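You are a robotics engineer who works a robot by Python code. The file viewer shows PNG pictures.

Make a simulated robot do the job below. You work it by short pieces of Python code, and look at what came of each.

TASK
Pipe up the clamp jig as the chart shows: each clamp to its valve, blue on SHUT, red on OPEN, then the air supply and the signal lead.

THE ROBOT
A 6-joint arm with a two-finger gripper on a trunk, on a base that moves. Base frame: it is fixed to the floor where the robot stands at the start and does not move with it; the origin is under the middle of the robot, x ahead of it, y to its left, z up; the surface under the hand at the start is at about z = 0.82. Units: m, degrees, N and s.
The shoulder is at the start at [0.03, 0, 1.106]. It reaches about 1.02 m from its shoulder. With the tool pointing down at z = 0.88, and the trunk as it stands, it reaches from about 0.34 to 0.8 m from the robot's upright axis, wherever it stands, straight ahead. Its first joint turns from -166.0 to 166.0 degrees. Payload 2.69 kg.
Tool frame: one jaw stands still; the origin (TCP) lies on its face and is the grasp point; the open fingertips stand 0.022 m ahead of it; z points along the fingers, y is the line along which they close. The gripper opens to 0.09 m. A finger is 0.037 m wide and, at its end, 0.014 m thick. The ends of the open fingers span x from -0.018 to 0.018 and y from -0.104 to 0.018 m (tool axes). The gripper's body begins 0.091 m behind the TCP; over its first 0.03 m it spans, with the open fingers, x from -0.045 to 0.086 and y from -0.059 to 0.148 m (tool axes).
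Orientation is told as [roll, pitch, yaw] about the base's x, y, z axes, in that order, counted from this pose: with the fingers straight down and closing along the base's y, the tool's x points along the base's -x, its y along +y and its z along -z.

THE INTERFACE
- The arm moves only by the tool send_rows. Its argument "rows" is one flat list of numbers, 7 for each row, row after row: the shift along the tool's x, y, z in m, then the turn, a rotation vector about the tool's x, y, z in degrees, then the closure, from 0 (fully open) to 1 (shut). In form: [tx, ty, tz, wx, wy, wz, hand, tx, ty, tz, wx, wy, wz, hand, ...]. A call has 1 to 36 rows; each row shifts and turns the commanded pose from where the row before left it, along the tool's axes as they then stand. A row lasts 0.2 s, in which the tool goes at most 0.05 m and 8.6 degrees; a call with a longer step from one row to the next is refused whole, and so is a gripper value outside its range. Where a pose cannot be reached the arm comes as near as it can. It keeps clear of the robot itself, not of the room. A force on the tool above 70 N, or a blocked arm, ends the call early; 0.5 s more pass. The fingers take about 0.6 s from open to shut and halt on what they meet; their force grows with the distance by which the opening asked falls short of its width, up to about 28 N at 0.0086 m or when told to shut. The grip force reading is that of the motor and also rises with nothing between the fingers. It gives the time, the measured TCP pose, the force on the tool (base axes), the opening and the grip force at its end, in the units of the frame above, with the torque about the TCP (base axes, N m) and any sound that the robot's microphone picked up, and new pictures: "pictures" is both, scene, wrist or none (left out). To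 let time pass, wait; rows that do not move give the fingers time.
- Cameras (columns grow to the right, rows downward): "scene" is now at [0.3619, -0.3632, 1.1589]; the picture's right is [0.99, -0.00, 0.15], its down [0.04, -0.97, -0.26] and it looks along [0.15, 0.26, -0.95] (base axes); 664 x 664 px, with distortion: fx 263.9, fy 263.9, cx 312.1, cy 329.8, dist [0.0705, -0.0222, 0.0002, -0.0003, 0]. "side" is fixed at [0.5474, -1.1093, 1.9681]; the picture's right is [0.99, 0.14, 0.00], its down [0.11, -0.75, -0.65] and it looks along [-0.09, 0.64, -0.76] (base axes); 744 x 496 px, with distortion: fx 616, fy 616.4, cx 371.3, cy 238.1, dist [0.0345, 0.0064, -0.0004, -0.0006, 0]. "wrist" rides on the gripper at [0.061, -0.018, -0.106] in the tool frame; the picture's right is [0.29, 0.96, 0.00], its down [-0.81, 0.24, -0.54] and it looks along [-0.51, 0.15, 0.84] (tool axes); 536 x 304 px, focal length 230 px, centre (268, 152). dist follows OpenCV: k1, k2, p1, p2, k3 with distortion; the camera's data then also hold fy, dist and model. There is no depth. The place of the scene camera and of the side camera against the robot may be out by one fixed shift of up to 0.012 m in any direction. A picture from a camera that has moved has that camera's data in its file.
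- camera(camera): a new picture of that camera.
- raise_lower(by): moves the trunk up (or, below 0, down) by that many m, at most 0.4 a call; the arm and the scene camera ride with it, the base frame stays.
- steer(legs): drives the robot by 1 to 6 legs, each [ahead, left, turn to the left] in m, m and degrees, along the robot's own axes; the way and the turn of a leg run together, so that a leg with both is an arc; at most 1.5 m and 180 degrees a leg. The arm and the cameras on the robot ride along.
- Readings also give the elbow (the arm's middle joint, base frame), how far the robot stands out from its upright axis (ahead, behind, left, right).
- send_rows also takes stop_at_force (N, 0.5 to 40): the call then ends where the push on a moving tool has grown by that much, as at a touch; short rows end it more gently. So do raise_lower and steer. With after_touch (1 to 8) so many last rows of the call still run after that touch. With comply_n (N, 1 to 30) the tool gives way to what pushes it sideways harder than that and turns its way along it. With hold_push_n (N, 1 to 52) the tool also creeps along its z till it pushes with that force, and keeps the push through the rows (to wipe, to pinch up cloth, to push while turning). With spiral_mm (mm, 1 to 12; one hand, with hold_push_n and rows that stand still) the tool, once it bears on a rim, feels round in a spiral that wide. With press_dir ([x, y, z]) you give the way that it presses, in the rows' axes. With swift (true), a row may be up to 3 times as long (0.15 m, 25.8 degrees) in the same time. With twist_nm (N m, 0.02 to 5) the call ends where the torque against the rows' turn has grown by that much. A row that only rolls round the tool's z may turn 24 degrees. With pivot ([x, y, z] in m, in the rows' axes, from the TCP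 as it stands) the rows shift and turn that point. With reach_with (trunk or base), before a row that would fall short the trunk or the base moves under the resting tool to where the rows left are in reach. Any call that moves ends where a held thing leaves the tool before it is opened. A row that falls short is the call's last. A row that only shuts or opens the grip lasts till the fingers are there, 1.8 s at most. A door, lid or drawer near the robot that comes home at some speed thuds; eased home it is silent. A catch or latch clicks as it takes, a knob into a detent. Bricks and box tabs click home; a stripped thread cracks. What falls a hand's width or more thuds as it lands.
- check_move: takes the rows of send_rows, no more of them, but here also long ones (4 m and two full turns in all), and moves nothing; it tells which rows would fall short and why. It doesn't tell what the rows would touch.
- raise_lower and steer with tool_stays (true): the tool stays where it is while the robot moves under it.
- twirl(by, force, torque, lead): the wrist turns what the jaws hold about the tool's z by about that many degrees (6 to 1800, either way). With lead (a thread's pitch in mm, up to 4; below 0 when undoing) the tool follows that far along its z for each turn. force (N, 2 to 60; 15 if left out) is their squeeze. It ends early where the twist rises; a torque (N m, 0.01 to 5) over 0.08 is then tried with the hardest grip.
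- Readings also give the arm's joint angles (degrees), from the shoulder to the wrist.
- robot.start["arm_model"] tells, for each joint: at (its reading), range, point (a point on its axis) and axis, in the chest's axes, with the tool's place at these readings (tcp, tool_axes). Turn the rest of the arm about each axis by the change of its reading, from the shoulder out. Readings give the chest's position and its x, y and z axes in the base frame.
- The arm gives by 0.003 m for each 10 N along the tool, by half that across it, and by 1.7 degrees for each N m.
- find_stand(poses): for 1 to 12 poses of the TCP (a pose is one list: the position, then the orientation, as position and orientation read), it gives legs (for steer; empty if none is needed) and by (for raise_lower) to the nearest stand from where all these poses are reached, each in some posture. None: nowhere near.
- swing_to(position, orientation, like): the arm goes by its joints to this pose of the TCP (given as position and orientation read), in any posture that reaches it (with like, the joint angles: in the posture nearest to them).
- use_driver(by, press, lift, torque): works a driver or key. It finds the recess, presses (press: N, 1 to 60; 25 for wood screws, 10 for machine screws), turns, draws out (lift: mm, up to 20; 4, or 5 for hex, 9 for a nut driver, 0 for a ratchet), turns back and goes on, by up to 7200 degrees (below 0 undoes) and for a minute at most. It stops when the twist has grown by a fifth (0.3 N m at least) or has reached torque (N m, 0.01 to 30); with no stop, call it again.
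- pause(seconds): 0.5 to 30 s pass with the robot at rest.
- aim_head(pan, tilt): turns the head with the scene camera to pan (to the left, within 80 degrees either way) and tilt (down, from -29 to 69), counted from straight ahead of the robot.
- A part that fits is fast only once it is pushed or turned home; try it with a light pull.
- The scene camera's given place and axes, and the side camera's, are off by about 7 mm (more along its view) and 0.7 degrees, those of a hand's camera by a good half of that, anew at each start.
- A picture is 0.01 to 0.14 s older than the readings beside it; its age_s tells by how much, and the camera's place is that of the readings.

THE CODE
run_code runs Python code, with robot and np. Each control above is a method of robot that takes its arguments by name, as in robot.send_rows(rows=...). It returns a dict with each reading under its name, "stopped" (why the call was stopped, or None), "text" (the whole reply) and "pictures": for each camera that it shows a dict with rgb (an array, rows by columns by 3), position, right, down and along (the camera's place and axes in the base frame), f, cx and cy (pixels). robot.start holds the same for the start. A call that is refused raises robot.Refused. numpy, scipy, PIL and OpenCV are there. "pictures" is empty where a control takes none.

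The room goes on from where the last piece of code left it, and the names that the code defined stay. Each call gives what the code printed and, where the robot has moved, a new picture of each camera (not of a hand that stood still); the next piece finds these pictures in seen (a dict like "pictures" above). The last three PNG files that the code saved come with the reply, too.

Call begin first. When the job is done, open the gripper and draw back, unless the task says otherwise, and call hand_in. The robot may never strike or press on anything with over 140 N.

Request:
begin()

```text
The code runs in /workdir/runs/start0.
clock: 0.0
position: [0.346, -0.5055, 1.0961]
orientation: [0.1, 0.1, 0.0]
force: [-0.2, -0.3, 0.3]
wrist_torque: [0.03, -0.03, 0.01]
width: 0.09
gripper_force: 0.0
joint angles: [58.0, 29.1, 0.0, 83.4, 0.0, 67.4, -58.0]
elbow: [0.1554, -0.1983, 1.4431]
trunk travel left (down, up): [-0.175, 0.365]
robot x, y, heading: [-0.0019, 0.0022, -0.0]
stands out: [0.403, 0.27, 0.27, 0.613]
chest position: [0.003, -0.0021, 1.1046]
chest axes: [[1.0, 0.0, -0.0019], [0.0, 1.0, 0.0025], [0.0019, -0.0025, 1.0]]
head pan, tilt: [-8.8, -14.9]
at 0 s; pictures: scene, wrist, side
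```

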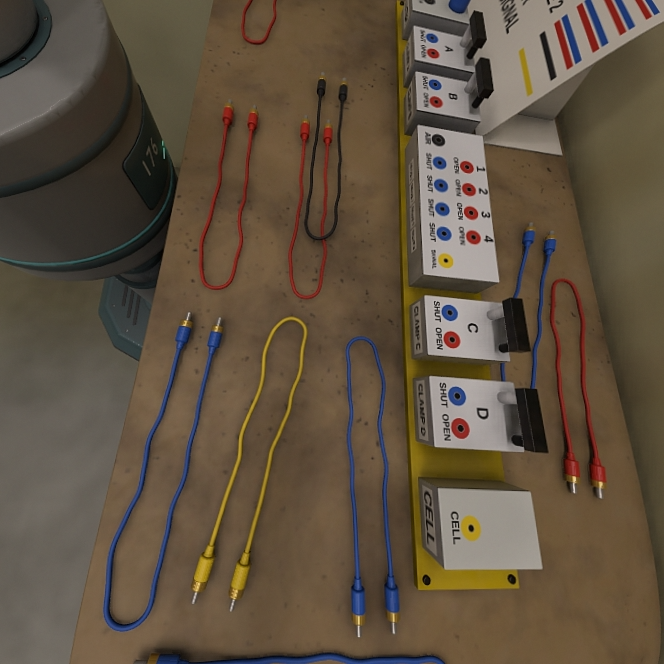

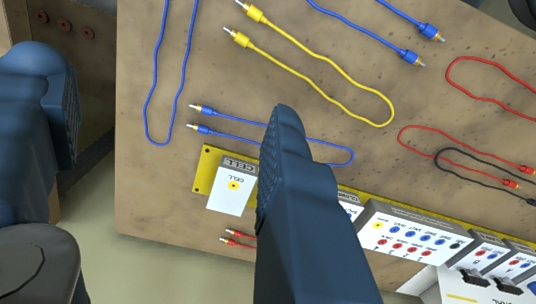

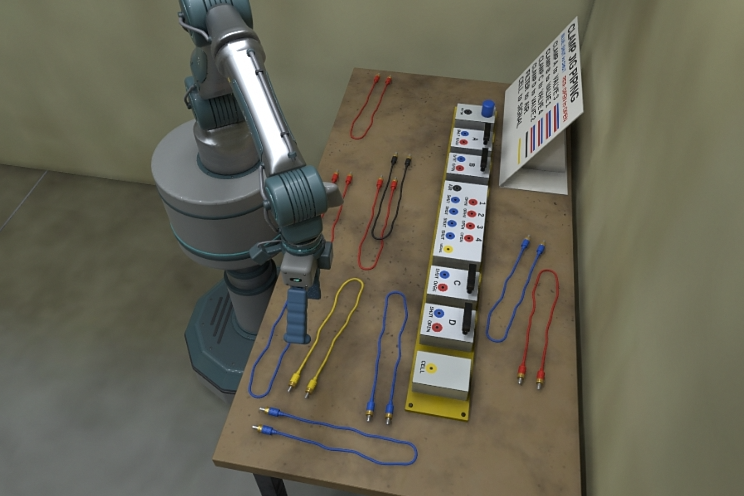

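```python
import numpy as np, cv2, os
from PIL import Image
s=robot.start
for k,v in s.items():
    if k!='pictures': print(k, v)
for k,v in s['pictures'].items():
    print(k,{a:(b if a!='rgb' else b.shape) for a,b in v.items()})
print([m for m in dir(robot) if not m.startswith('_')])
im=s['pictures']['side']['rgb']
Image.fromarray(im[0:220,470:620]).resize((900,1320),Image.LANCZOS).rotate(90,expand=True).save('chart.png')
print(os.getcwd(), os.listdir('.'))
```

```text
stopped None
text clock: 0.0
position: [0.346, -0.5055, 1.0961]
orientation: [0.1, 0.1, 0.0]
force: [-0.2, -0.3, 0.3]
wrist_torque: [0.03, -0.03, 0.01]
width: 0.09
gripper_force: 0.0
joint angles: [58.0, 29.1, 0.0, 83.4, 0.0, 67.4, -58.0]
elbow: [0.1554, -0.1983, 1.4431]
trunk travel left (down, up): [-0.175, 0.365]
robot x, y, heading: [-0.0019, 0.0022, -0.0]
stands out: [0.403, 0.27, 0.27, 0.613]
chest position: [0.003, -0.0021, 1.1046]
chest axes: [[1.0, 0.0, -0.0019], [0.0, 1.0, 0.0025], [0.0019, -0.0025, 1.0]]
head pan, tilt: [-8.8, -14.9]
clock 0.0
position [0.346, -0.5055, 1.0961]
orientation [0.1, 0.1, 0.0]
force [-0.2, -0.3, 0.3]
wrist_torque [0.03, -0.03, 0.01]
width 0.09
gripper_force 0.0
joint angles [58.0, 29.1, 0.0, 83.4, 0.0, 67.4, -58.0]
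elbow [0.1554, -0.1983, 1.4431]
trunk travel left (down, up) [-0.175, 0.365]
robot x, y, heading [-0.0019, 0.0022, -0.0]
stands out [0.403, 0.27, 0.27, 0.613]
chest position [0.003, -0.0021, 1.1046]
chest axes [[1.0, 0.0, -0.0019], [0.0, 1.0, 0.0025], [0.0019, -0.0025, 1.0]]
head pan, tilt [-8.8, -14.9]
arm_model {'at': [57.98, 29.08, 0.0, 83.39, -0.01, 67.44, -57.98], 'range': [[-164.0, 164.0], [-84.0, 118.0], [0.0, 0.0], [2.0, 147.0], [-164.0, 164.0], [-115.0, 115.0], [-172.0, 172.0]], 'point': [[0.0282, 0.0023, -0.1724], [0.0279, 0.0027, 0.0007], [0.059, -0.0472, 0.1072], [0.1501, -0.1929, 0.3367], [0.2168, -0.2996, 0.3278], [0.3417, -0.4993, 0.2313], [0.3419, -0.4996, 0.1613]], 'axis': [[0.0019, -0.0025, -1.0], [0.8479, 0.5302, 0.0003], [0.0, 0.0, 0.0], [0.8479, 0.5302, 0.0003], [0.4907, -0.7845, -0.3793], [0.8479, 0.5302, 0.0002], [0.0027, -0.0039, -1.0]], 'slides': [False, False, False, False, False, False, False], 'tcp': [0.3424, -0.5003, -0.0067], 'tool_axes': [[-1.0, -0.0001, -0.0027], [-0.0001, 1.0, -0.0039], [0.0027, -0.0039, -1.0]]}
scene {'position': array([ 0.3619, -0.3632,  1.1589]), 'right': array([ 9.885e-01, -1.000e-04,  1.513e-01]), 'down': array([ 0.039 , -0.9661, -0.2551]), 'along': array([ 0.1462,  0.2581, -0.955 ]), 'f': 263.9, 'cx': 312.1, 'cy': 329.8, 'fy': 263.9, 'dist': array([ 0.0705, -0.0222,  0.0002, -0.0003,  0.    ]), 'model': 'radial', 'age_s': 0.113, 'rgb': (664, 664, 3)}
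wrist {'position': array([ 0.285 , -0.5236,  1.2006]), 'right': array([-0.2889,  0.9574,  0.0017]), 'down': array([0.8084, 0.2429, 0.5361]), 'along': array([ 0.5128,  0.1562, -0.8442]), 'f': 230.5, 'cx': 268.0, 'cy': 152.0, 'age_s': 0.109, 'rgb': (304, 536, 3)}
side {'position': array([ 0.5474, -1.1093,  1.9681]), 'right': array([0.9903, 0.1389, 0.    ]), 'down': array([ 0.1056, -0.7527, -0.6498]), 'along': array([-0.0903,  0.6435, -0.7601]), 'f': 616.0, 'cx': 371.3, 'cy': 238.1, 'fy': 616.4, 'dist': array([ 0.0345,  0.0064, -0.0004, -0.0006,  0.    ]), 'model': 'radial', 'age_s': 0.096, 'rgb': (496, 744, 3)}
['Refused', 'start']
/workdir/runs/start0 ['now.json', '.link', '.new', '.mark', '.shown', 'chart.png', 'printed.txt', 'pics']
at 0 s; pictures: chart.png
```

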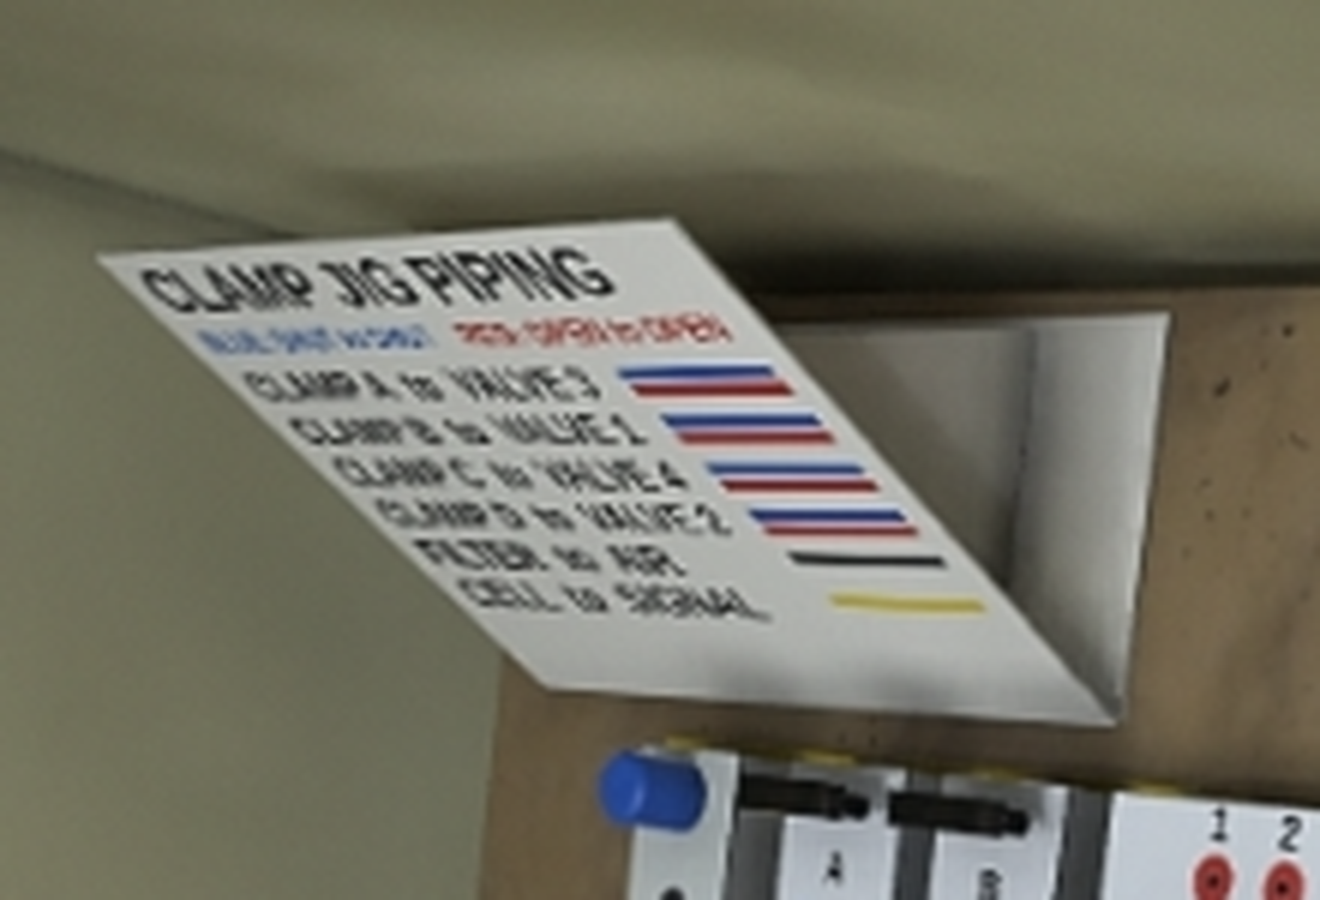

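```python
def save(im,name,box=None,k=2):
    if box is not None:
        x0,y0,x1,y1=[int(round(b)) for b in box]; im=im[max(0,y0):y1,max(0,x0):x1]
    Image.fromarray(im).resize((int(im.shape[1]*k),int(im.shape[0]*k)),Image.LANCZOS).save(name)
P0=s['pictures']
save(P0['side']['rgb'],'a.png',(200,40,600,496),3)
save(P0['scene']['rgb'],'b.png',(280,0,664,350),3.5)
save(P0['scene']['rgb'],'c.png',(90,300,640,664),2.6)
```

```text
at 0 s; pictures: a.png, b.png, c.png
```

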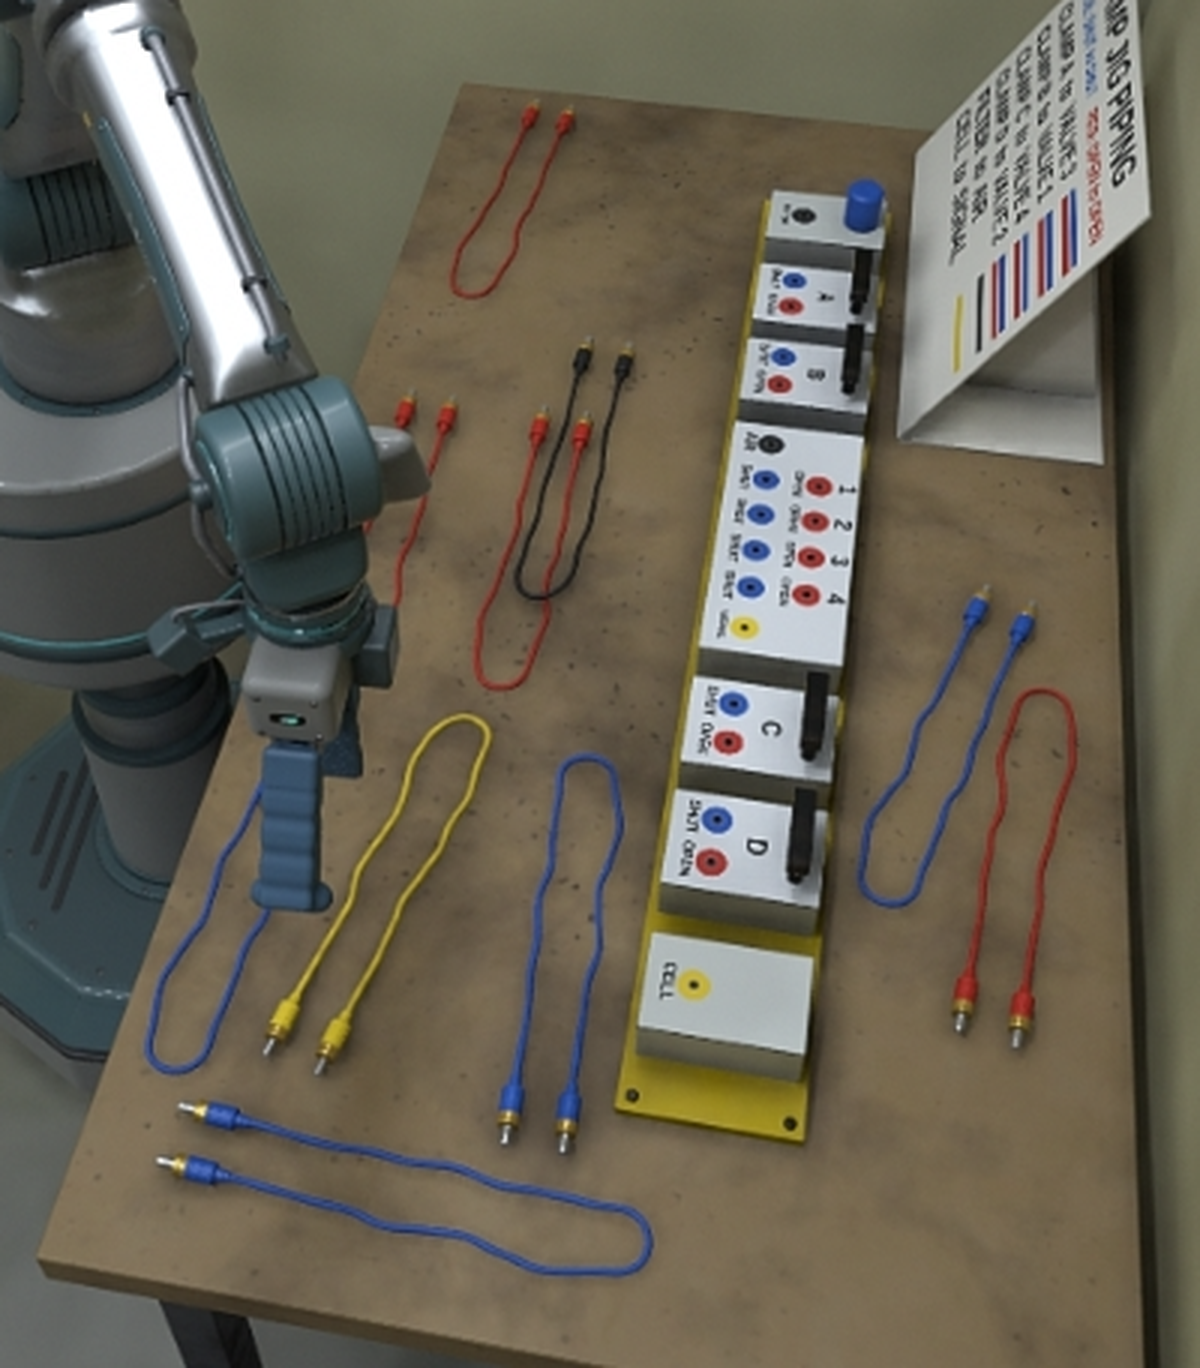

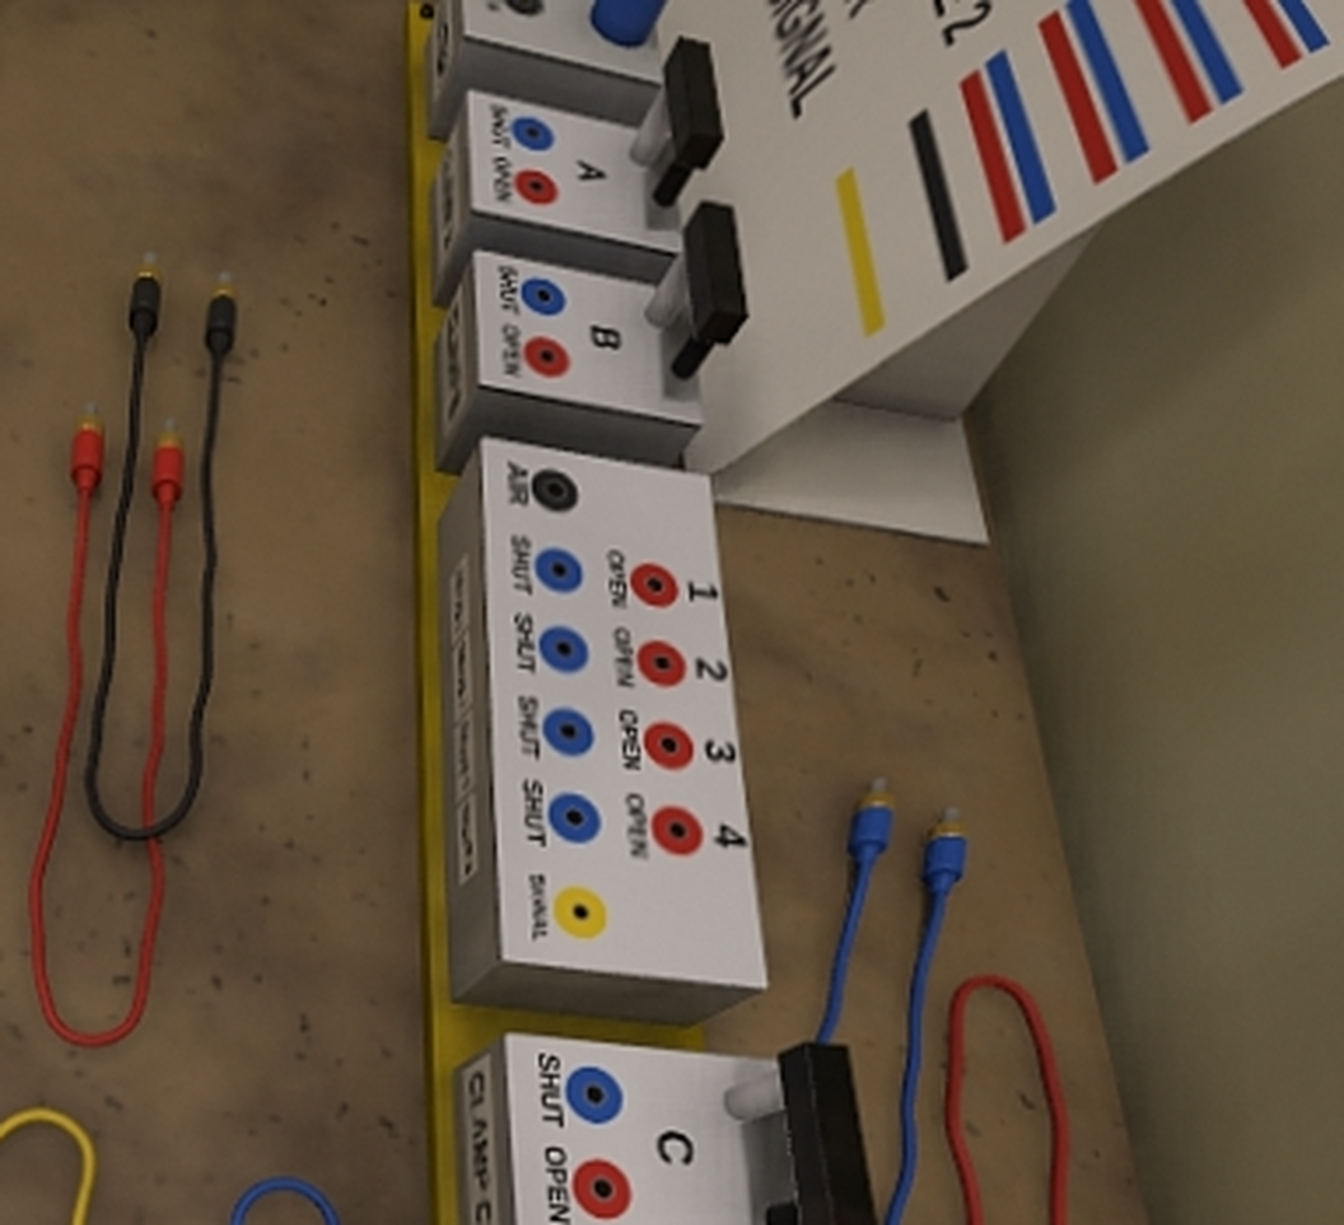

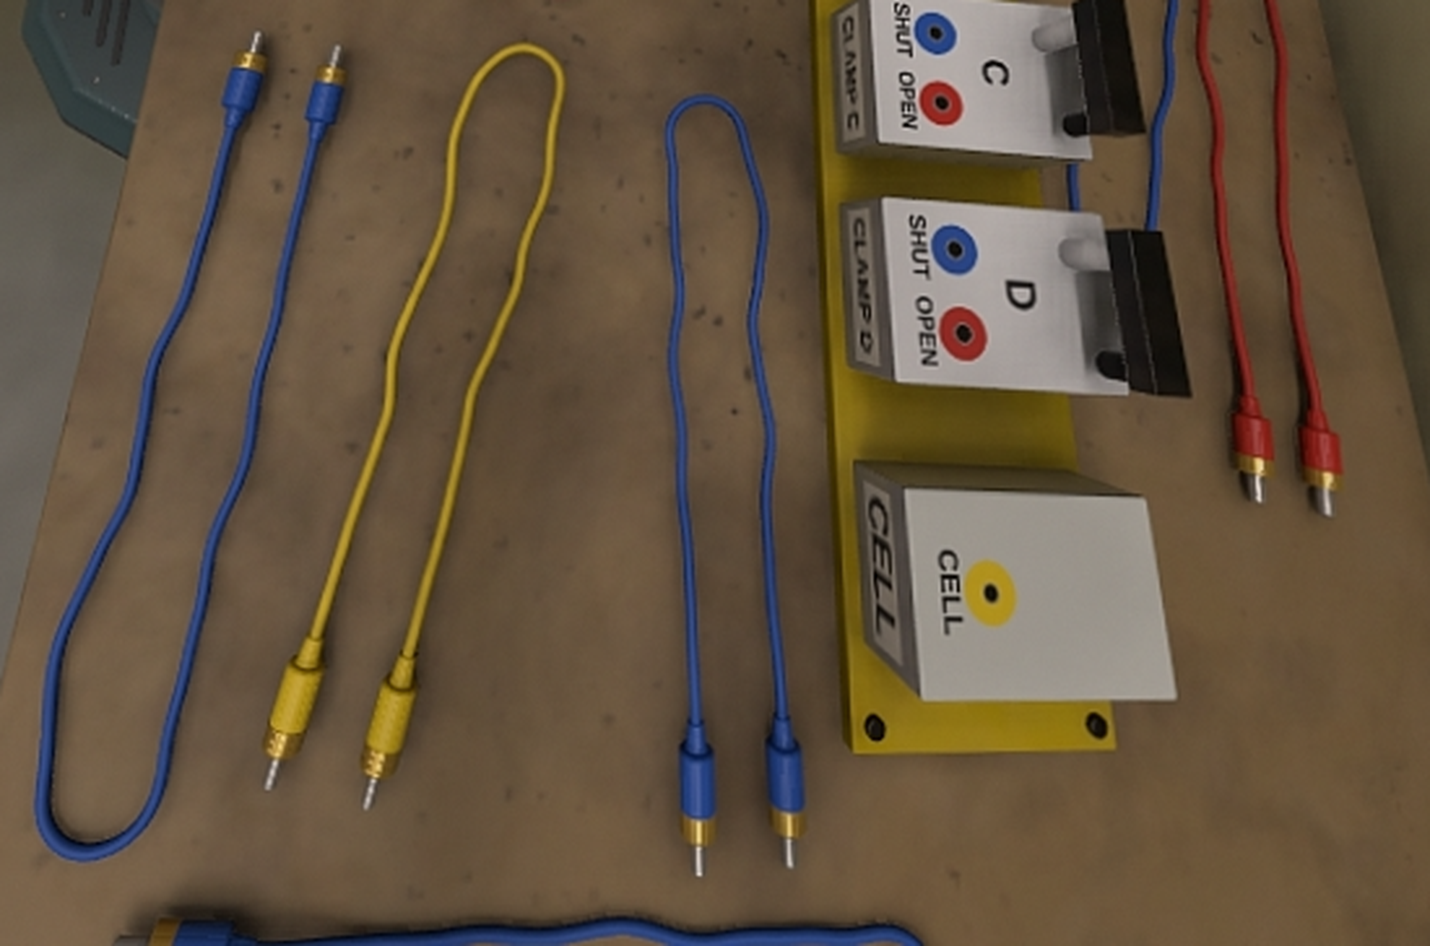

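```python
from scipy.spatial.transform import Rotation as Rot
from scipy.optimize import least_squares
np.set_printoptions(precision=4,suppress=True,linewidth=160)
def camR(c): 
    R=np.array([c['right'],c['down'],c['along']],float)
    u,_,vt=np.linalg.svd(R); return u@vt
def camK(c): return np.array([[c['f'],0,c['cx']],[0,c.get('fy',c['f']),c['cy']],[0,0,1.]])
def camD(c): return np.array(c.get('dist',np.zeros(5)),float)
def ray(c,uv):
    p=cv2.undistortPointsIter(np.array([[uv]],float),camK(c),camD(c),None,None,(3,50,1e-9))[0,0]
    d=camR(c).T@np.array([p[0],p[1],1]); return np.array(c['position'],float),d/np.linalg.norm(d)
def proj(c,X):
    X=np.atleast_2d(np.array(X,float)); Y=(X-np.array(c['position']))@camR(c).T
    return cv2.projectPoints(Y,np.zeros(3),np.zeros(3),camK(c),camD(c))[0][:,0,:]
def onz(c,uv,z):
    o,d=ray(c,uv); return o+d*(z-o[2])/d[2]
def tri(obs):
    A=np.zeros((3,3));b=np.zeros(3)
    rs=[ray(c,uv) for c,uv in obs]
    for o,d in rs:
        M=np.eye(3)-np.outer(d,d);A+=M;b+=M@o
    X=np.linalg.solve(A,b)
    return X,[round(float(np.linalg.norm(np.cross(X-o,d))),4) for o,d in rs]
sc=P0['scene'];sd=P0['side']
fa=lambda x,y:(200+(x+.5)/3-.5,40+(y+.5)/3-.5)
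fb=lambda x,y:(280+(x+.5)/3.5-.5,(y+.5)/3.5-.5)
fc=lambda x,y:(90+(x+.5)/2.6-.5,300+(y+.5)/2.6-.5)
pts={'FIL':(fa(803,215),fb(523,2)),'As':(fa(794,280),fb(532,133)),'Ao':(fa(790,306),fb(536,186)),
'Bs':(fa(783,357),fb(543,296)),'Bo':(fa(779,384),fb(547,357)),'AIR':(fa(770,444),fb(555,490)),
's1':(fa(765,479),fb(559,570)),'s2':(fa(760,514),fb(564,649)),'s3':(fa(756,550),fb(569,731)),'s4':(fa(750,587),fb(574,818)),'SIG':(fa(744,627),fb(581,912)),
'o1':(fa(819,486),fb(654,584)),'o2':(fa(815,521),fb(661,663)),'o3':(fa(811,557),fb(669,745)),'o4':(fa(807,594),fb(678,831)),
'Cs':(fa(733,703),fb(594,1094)),'Co':(fa(728,742),fb(603,1188)),'Ds':(fa(716,819),fc(955,249)),'Do':(fa(711,862),fc(963,334)),'CELL':(fa(693,985),fc(991,593)),
'bluetipA':(fa(505,1143),fc(699,876)),'bluetipB':(fa(564,1153),fc(791,867)),'ytip':(fa(267,1054),fc(270,790)),'ytip2':(fa(318,1074),fc(368,808)),
'rtip':(fa(960,1031),fc(1258,502)),'screw':(fa(632,1095),fc(875,727)),'screw2':(fa(790,1123),fc(1097,724))}
for k,(a,b) in pts.items(): print(k,*tri([(sd,a),(sc,b)]))
for n,p in dict(tip=(699,876),pinroot=(698,846),gold=(698,819),body=(696,752),boot=(695,724)).items(): print(n,onz(sc,fc(*p),0.827))
print(onz(sc,fc(680,790),0.827),onz(sc,fc(715,790),0.827))
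```

```text
FIL [0.6208 0.3372 0.8633] [0.0015, 0.0015]
As [0.6165 0.2443 0.8608] [0.0018, 0.0018]
Ao [0.6144 0.2077 0.8608] [0.002, 0.002]
Bs [0.6116 0.1404 0.8588] [0.0019, 0.0019]
Bo [0.6101 0.1051 0.8582] [0.0015, 0.0015]
AIR [0.6063 0.0306 0.8571] [0.0013, 0.0013]
s1 [ 0.6045 -0.0105  0.8558] [0.001, 0.001]
s2 [ 0.6027 -0.0507  0.8552] [0.001, 0.001]
s3 [ 0.6018 -0.0894  0.8533] [0.0009, 0.0009]
s4 [ 0.5993 -0.1303  0.8533] [0.0004, 0.0004]
SIG [ 0.597  -0.1728  0.8535] [0.0002, 0.0002]
o1 [ 0.6496 -0.0116  0.8552] [0.0012, 0.0012]
o2 [ 0.6478 -0.0518  0.8545] [0.0009, 0.0009]
o3 [ 0.6461 -0.0921  0.8541] [0.0005, 0.0005]
o4 [ 0.6443 -0.1326  0.8541] [0.0, 0.0]
Cs [ 0.593  -0.2487  0.8529] [0.0003, 0.0003]
Co [ 0.5916 -0.2851  0.8525] [0.0003, 0.0003]
Ds [ 0.5871 -0.3553  0.853 ] [0.0007, 0.0007]
Do [ 0.5857 -0.392   0.8524] [0.0013, 0.0013]
CELL [ 0.5803 -0.49    0.8522] [0.0013, 0.0013]
bluetipA [ 0.467  -0.5973  0.8071] [0.0021, 0.0021]
bluetipB [ 0.5063 -0.5985  0.8063] [0.0021, 0.0021]
ytip [ 0.2977 -0.5556  0.8061] [0.0016, 0.0016]
ytip2 [ 0.3349 -0.5651  0.8054] [0.0017, 0.0017]
rtip [ 0.7653 -0.475   0.8076] [0.0017, 0.0017]
screw [ 0.547  -0.5536  0.8095] [0.0016, 0.0016]
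screw2 [ 0.6526 -0.5589  0.8101] [0.0015, 0.0015]
tip [ 0.4591 -0.5845  0.827 ]
pinroot [ 0.4591 -0.5757  0.827 ]
gold [ 0.4596 -0.5677  0.827 ]
body [ 0.4599 -0.5473  0.827 ]
boot [ 0.4599 -0.5385  0.827 ]
[ 0.4528 -0.5584  0.827 ] [ 0.4669 -0.5595  0.827 ]
at 0 s; pictures: none, as the robot has not moved
```

```python
import time, pickle
R0=np.diag([-1.,1,-1])
def rpy2R(o): return Rot.from_euler('xyz',o,degrees=True).as_matrix()@R0
def R2rpy(R): return Rot.from_matrix(R@R0.T).as_euler('xyz',degrees=True)
class St: pass
S=St(); S.r=robot.start; S.hand=0.0
def upd(r):
    if 'position' in r: S.r=r
    return r
def pose(r=None):
    r=r or S.r
    return np.array(r['position'],float),rpy2R(r['orientation'])
def brief(r=None,tag=''):
    r=r or S.r
    print(tag,'t',r['clock'],'p',r['position'],'o',r['orientation'],'F',r['force'],'w',r['width'],'g',r['gripper_force'],'q',r['joint angles'],'STOP:'+str(r['stopped']) if r['stopped'] else '')
    known=('clock','position','orientation','force','wrist_torque','width','gripper_force','joint angles','elbow','trunk travel','robot x','stands out','chest','head pan')
    ex=[l for l in r['text'].split('\n') if not l.startswith(known)]
    if ex: print('   >>',' | '.join(ex))
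def mkrows(p,R,way,hand,step=0.04,ang=7.0):
    rows=[]
    for w in way:
        p1,R1=np.array(w[0],float),w[1]
        rv=Rot.from_matrix(R.T@R1).as_rotvec()
        n=max(1,int(np.ceil(max(np.linalg.norm(p1-p)/step,np.degrees(np.linalg.norm(rv))/ang)-1e-9)))
        dp=(p1-p)/n; dR=Rot.from_rotvec(rv/n).as_matrix()
        for i in range(n):
            rows.append(list(R.T@dp)+list(np.degrees(rv/n))+[hand]); R=R@dR
        p=p1;R=R1
    return rows
def flat(rows): return [float(x) for r in rows for x in r]
def go(way,hand=None,step=0.04,ang=7.0,pictures='none',**kw):
    if hand is not None: S.hand=hand
    p,R=pose()
    rows=mkrows(p,R,way,S.hand,step,ang)
    while rows:
        r=upd(robot.send_rows(rows=flat(rows[:36]),pictures=pictures if len(rows)<=36 else 'none',**kw)); rows=rows[36:]
        if r['stopped']: break
    return r
def chk(way,start=None):
    p,R=start or pose()
    rows=mkrows(p,R,way,S.hand,10,170)
    return robot.check_move(rows=flat(rows))['text']
def toolR(az,tilt,camup):
    # fingers point down, leaning 'tilt' deg toward azimuth az; camup: camera on the upper (az) side
    h=np.array([np.cos(np.radians(az)),np.sin(np.radians(az)),0]);t=np.radians(tilt);Z=np.array([0,0,1.])
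    z=np.sin(t)*h-np.cos(t)*Z; x=np.cos(t)*h+np.sin(t)*Z
    if not camup: x=-x
    return np.array([x,np.cross(z,x),z]).T
print(toolR(0,0,False))
print(chk([([0.40,-0.30,1.0],toolR(0,0,False))]))
r=go([([0.40,-0.25,1.0],toolR(0,0,False))],hand=0.6); brief()
print(r['text'])
```

```text
[[-1. -0.  0.]
 [-0.  1.  0.]
 [-0.  0. -1.]]
every row is in reach
 t 2.5 p [0.3982, -0.2497, 0.9987] o [0.1, -0.1, -0.1] F [-0.3, -0.5, -1.1] w 0.0363 g 0.0 q [34.1, 16.9, 0.0, 119.8, 0.2, 43.2, -34.1] 
   >> joints allow a turn about the tool's z of: [200.0, -140.0]
clock: 2.5
position: [0.3982, -0.2497, 0.9987]
orientation: [0.1, -0.1, -0.1]
force: [-0.3, -0.5, -1.1]
wrist_torque: [0.0, 0.01, -0.03]
width: 0.0363
gripper_force: 0.0
joint angles: [34.1, 16.9, 0.0, 119.8, 0.2, 43.2, -34.1]
elbow: [0.1562, -0.086, 1.4826]
joints allow a turn about the tool's z of: [200.0, -140.0]
trunk travel left (down, up): [-0.175, 0.365]
robot x, y, heading: [-0.0019, 0.0022, -0.0]
stands out: [0.461, 0.27, 0.27, 0.309]
chest position: [0.0017, -0.0005, 1.1061]
chest axes: [[1.0, 0.0001, -0.002], [-0.0001, 1.0, 0.0011], [0.002, -0.0011, 1.0]]
head pan, tilt: [-8.8, -14.9]
at 3 s; pictures: scene, wrist, side
```

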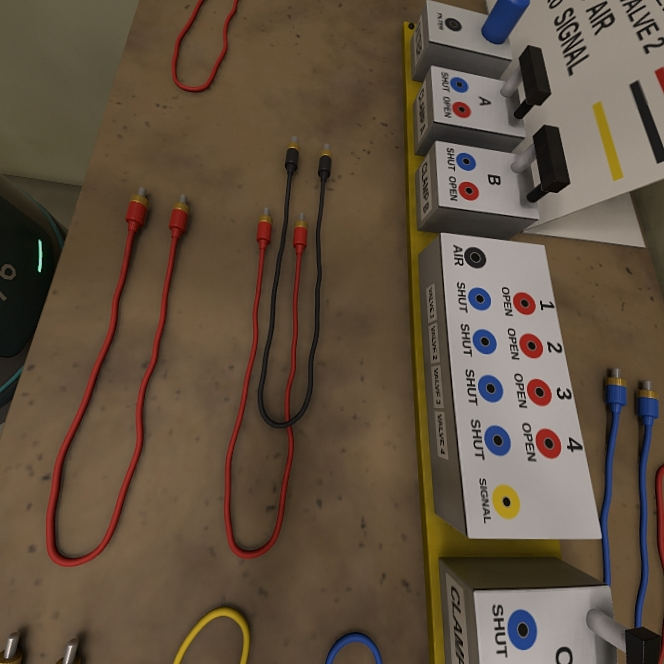

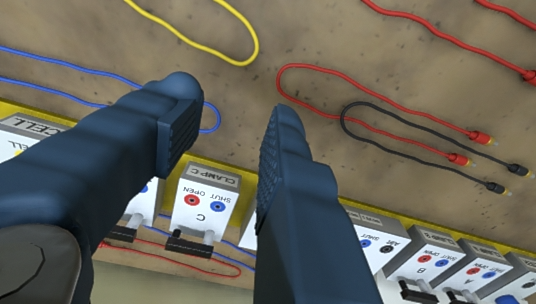

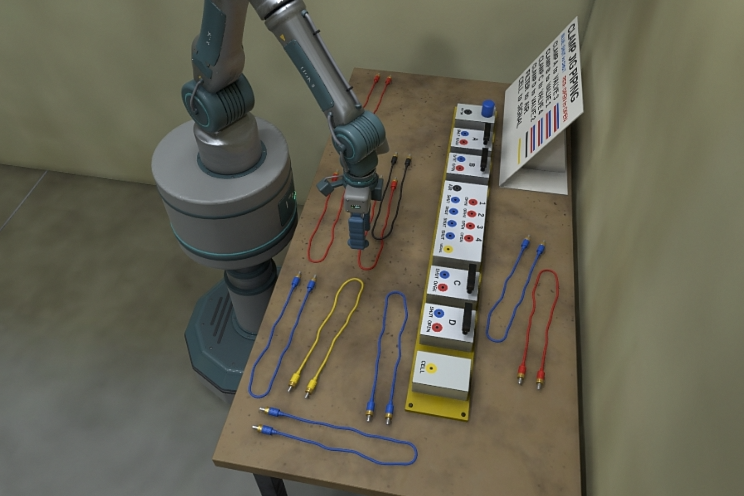

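```python
def intool(c,r=None):
    p,R=pose(r); return R.T@(np.array(c['position'])-p), (R.T@camR(c).T).T
print(intool(seen['scene'])); print(intool(P0['scene'],robot.start)); print(intool(seen['wrist']))
LOG=[(robot.start,P0),(S.r,dict(seen))]
r=upd(robot.aim_head(pan=0,tilt=45)); brief(); print(intool(r['pictures']['scene']))
save(seen['side']['rgb'],'a.png',(290,90,430,270),7)
save(seen['wrist']['rgb'],'b.png',None,2.5)
```

```text
(array([-0.0155,  0.1435, -0.0638]), array([[-0.9882,  0.0001, -0.1531],
       [-0.0393, -0.9666,  0.2531],
       [-0.148 ,  0.2561,  0.9553]]))
(array([-0.0158,  0.1424, -0.0626]), array([[-0.9882,  0.0002, -0.153 ],
       [-0.0394, -0.9666,  0.2534],
       [-0.1479,  0.2564,  0.9552]]))
(array([ 0.0614, -0.0174, -0.1053]), array([[ 0.2873,  0.9578,  0.0011],
       [-0.8088,  0.2432, -0.5355],
       [-0.5131,  0.153 ,  0.8446]]))
 t 4.2 p [0.3985, -0.2499, 0.9986] o [0.1, -0.1, -0.1] F [-0.5, 0.1, 0.0] w 0.0363 g 0.1 q [34.1, 16.9, 0.0, 119.7, 0.2, 43.2, -34.1] 
(array([-0.0002,  0.0309, -0.0672]), array([[-1.    ,  0.    ,  0.0008],
       [-0.0006, -0.707 , -0.7072],
       [ 0.0005, -0.7072,  0.707 ]]))
at 4 s; pictures: scene, wrist, side, a.png, b.png
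```

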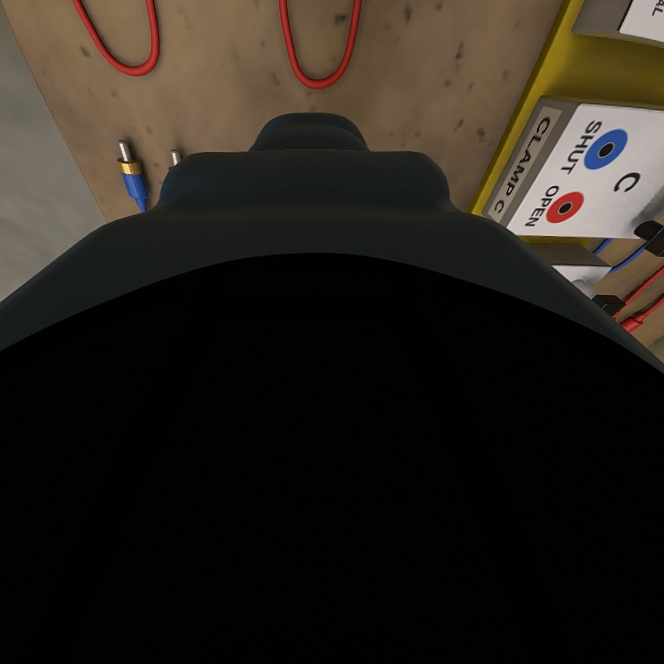

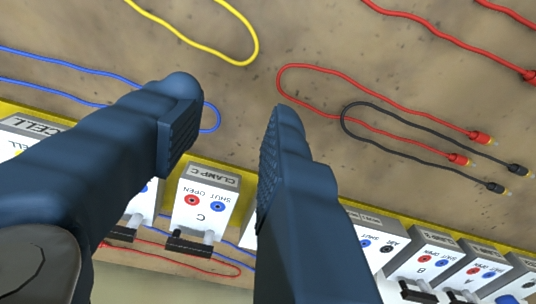

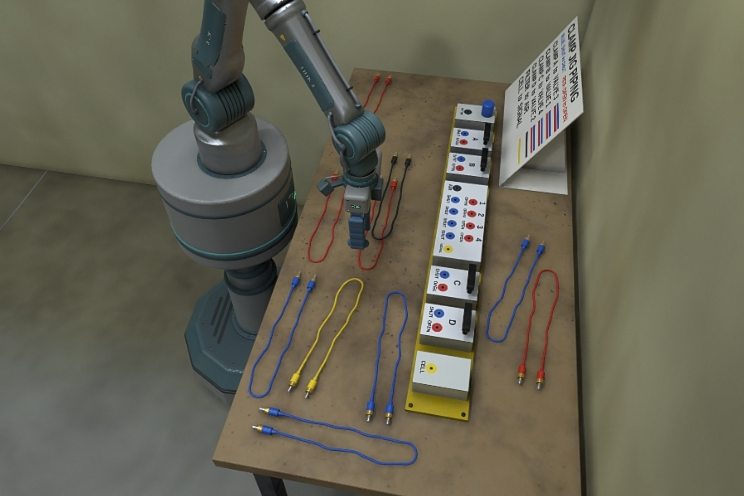

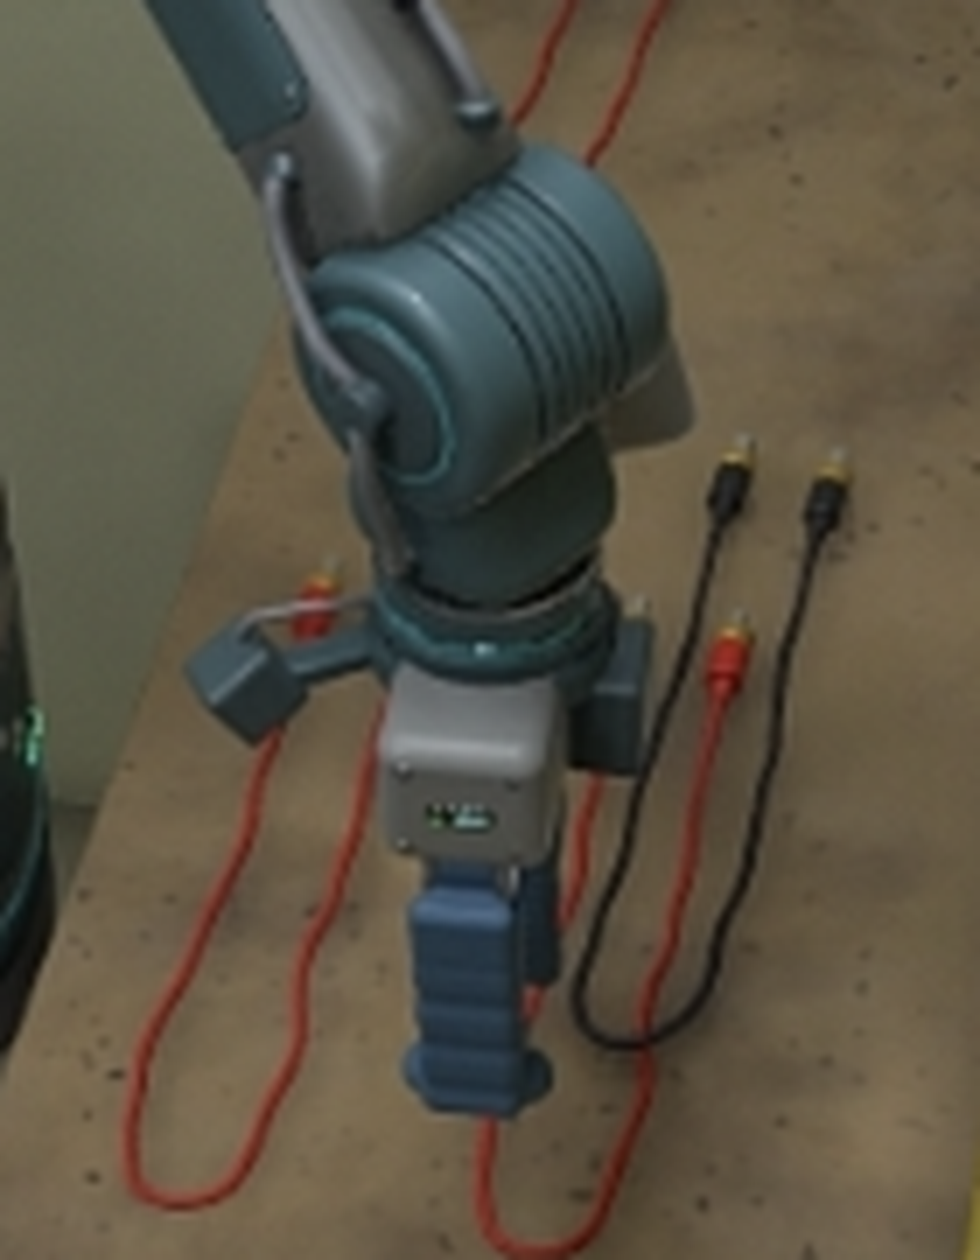

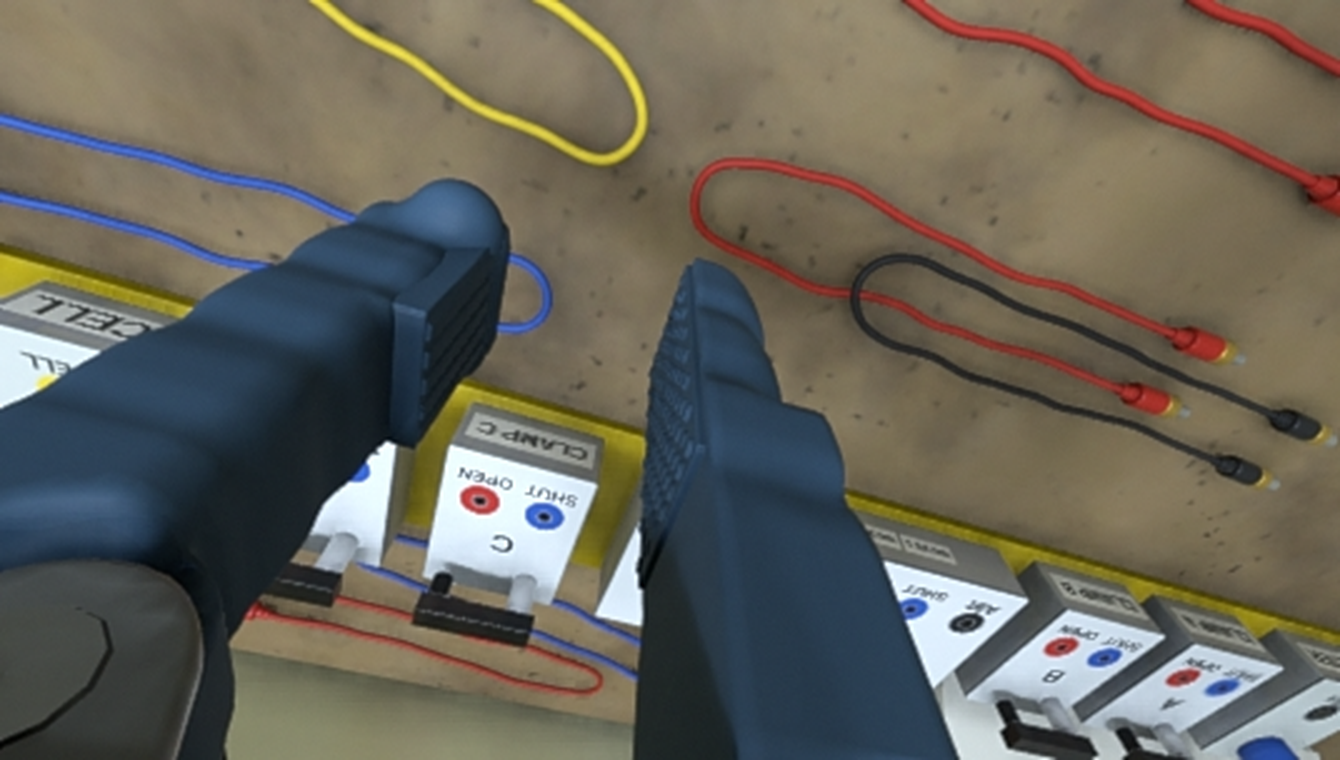

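```python
ims=[]
for pan,tilt in [(0,10),(0,22),(25,20),(-25,20),(45,25),(-45,25)]:
    r=upd(robot.aim_head(pan=pan,tilt=tilt)); c=r['pictures']['scene']; print(pan,tilt,intool(c)[0],intool(c)[1][2],r['stopped'])
    ims.append(c['rgb'])
save(np.vstack([np.hstack(ims[:3]),np.hstack(ims[3:])]),'a.png',None,1)
r=upd(robot.aim_head(pan=-8.8,tilt=-14.9))
```

```text
0 10 [-0.0001  0.0965 -0.05  ] [ 0.0008 -0.1748  0.9846] None
0 22 [-0.0001  0.0729 -0.0514] [ 0.0008 -0.3764  0.9264] None
25 20 [ 0.0472  0.0767 -0.0613] [ 0.3977 -0.3438  0.8507] None
-25 20 [-0.0475  0.0768 -0.0613] [-0.3967 -0.3437  0.8512] None
45 25 [ 0.078   0.067  -0.0849] [ 0.6409 -0.4248  0.6394] None
-45 25 [-0.0782  0.067  -0.0848] [-0.6403 -0.4247  0.64  ] None
at 15 s; pictures: scene, wrist, side, a.png
```

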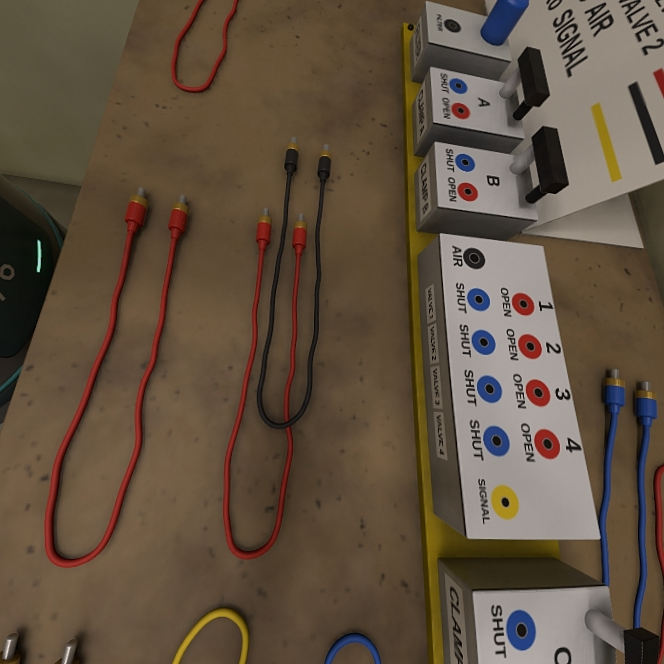

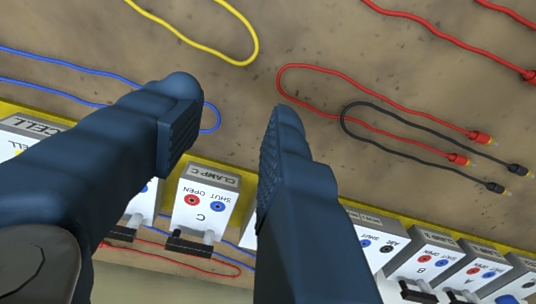

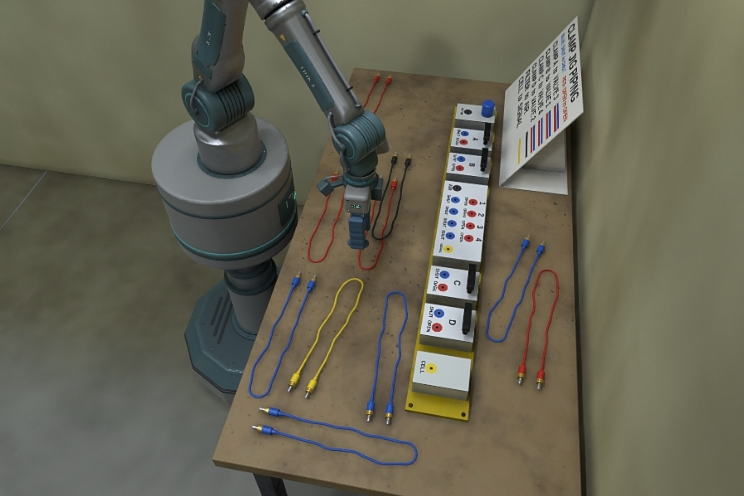

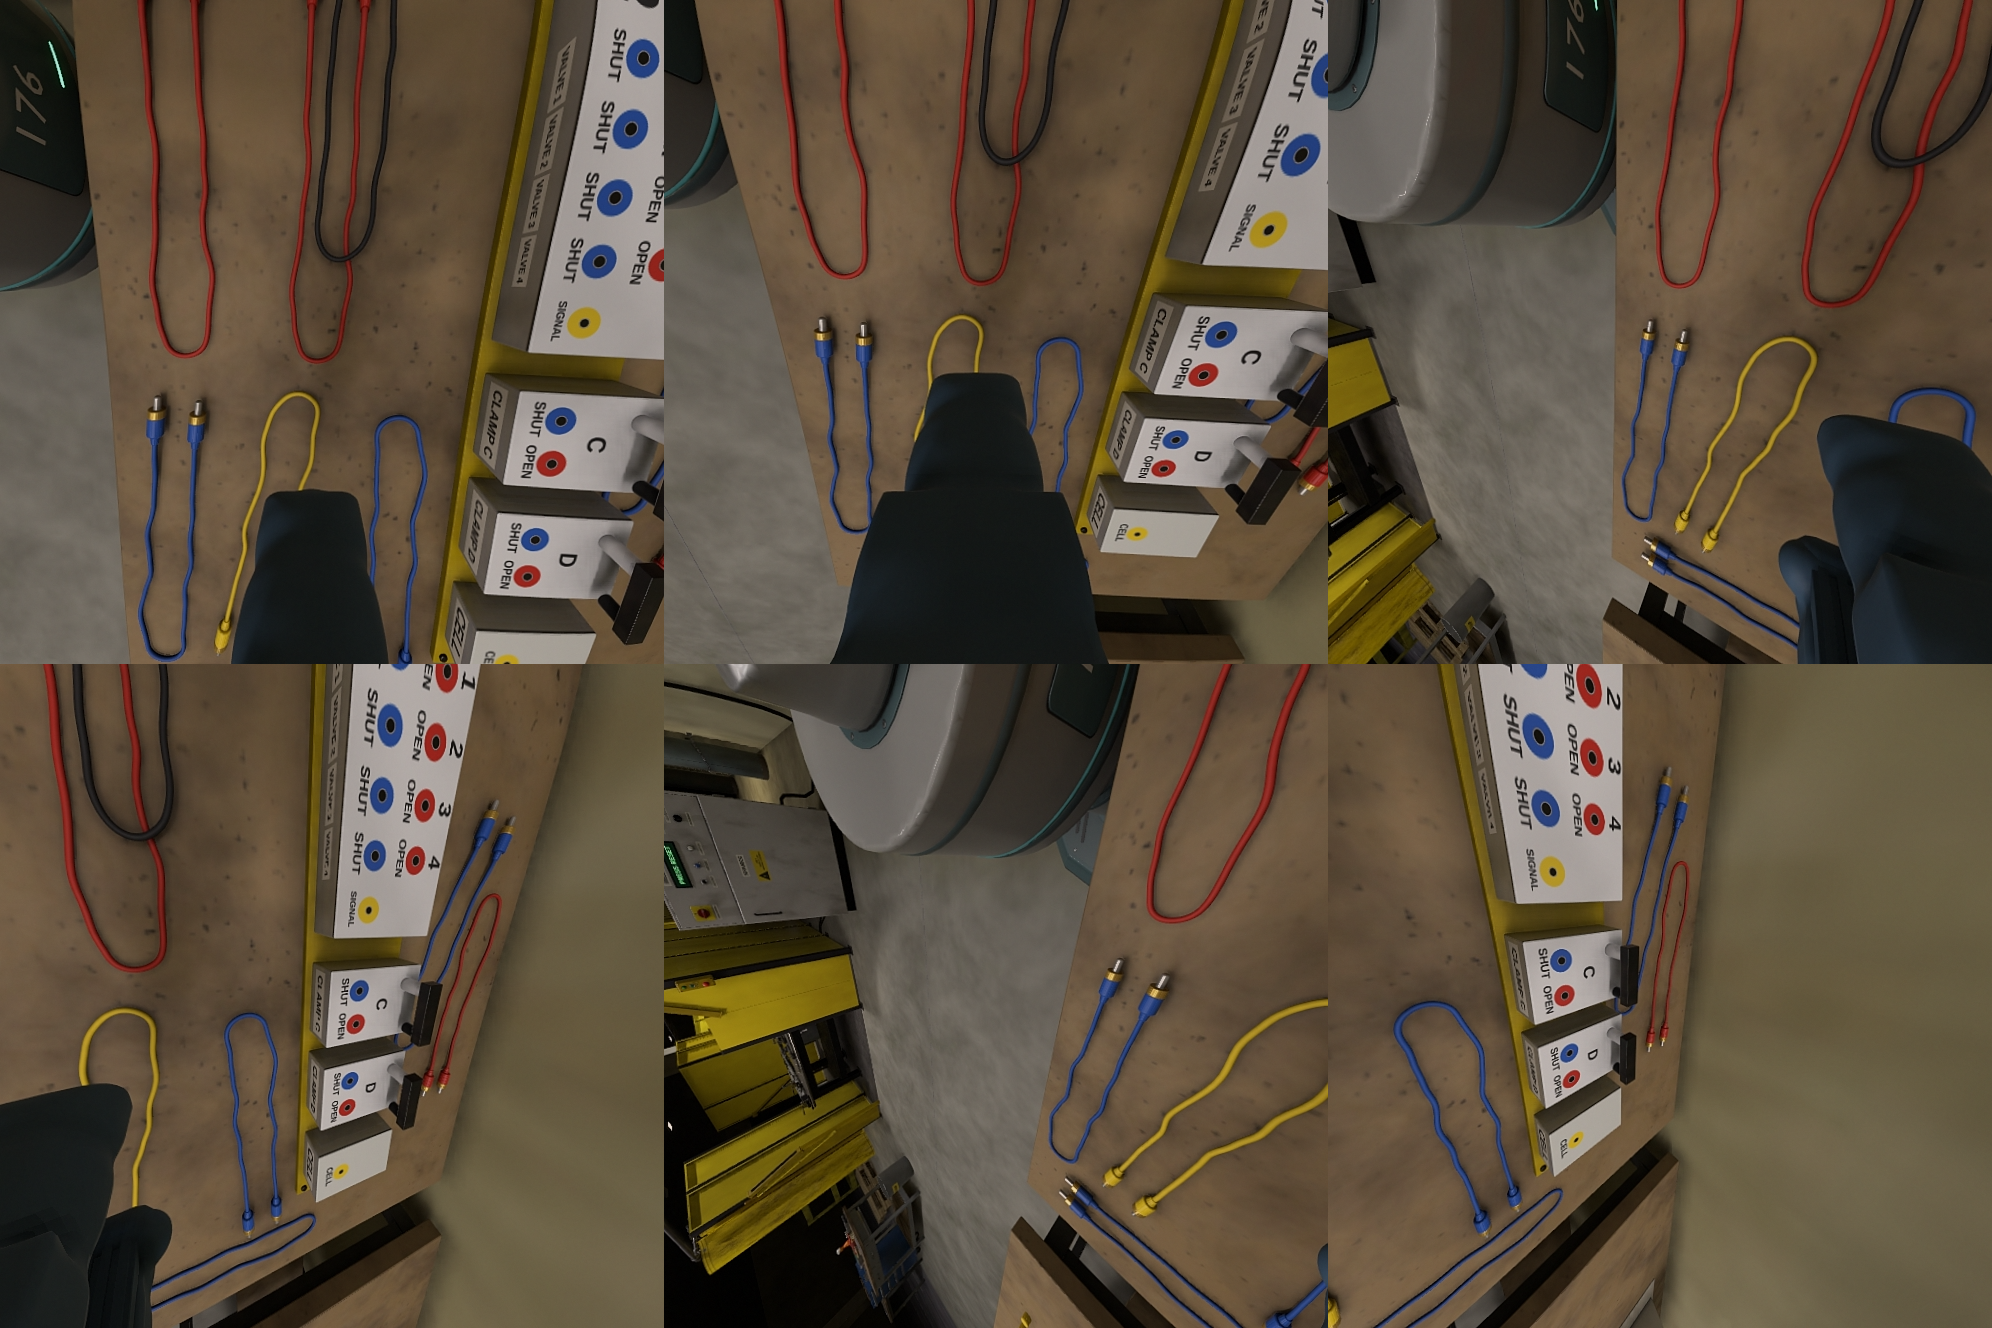

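```python
r=upd(robot.aim_head(pan=10,tilt=15))
o,d=ray(sd,(371,70)); Pv=o+d*0.72; print(Pv,d)
z=np.array(sd['right']); z=z-d*(z@d); z/=np.linalg.norm(z)
Ra=np.array([np.cross(d,z),d,z]).T
Rb=np.array([-d,np.cross(z,-d),z]).T
print(R2rpy(Ra),R2rpy(Rb))
print(chk([([0.45,-0.3,1.25],toolR(0,45,False)),(Pv,Ra),(Pv,Rb)]))
```

```text
[ 0.4644 -0.52    1.5628] [-0.1152  0.8184 -0.563 ]
[-89.9742 -55.7394  97.9843] [-89.9825  34.2606  98.0154]
would fall short: row 3 (row 3: joint 6 at its end (1 is at the shoulder); short by 0.002 m and 28.0 degrees; another posture of the arm reaches the last pose; with reach_with the robot looks for a place from which the rows are in reach)
at 16 s; pictures: scene, wrist, side
```

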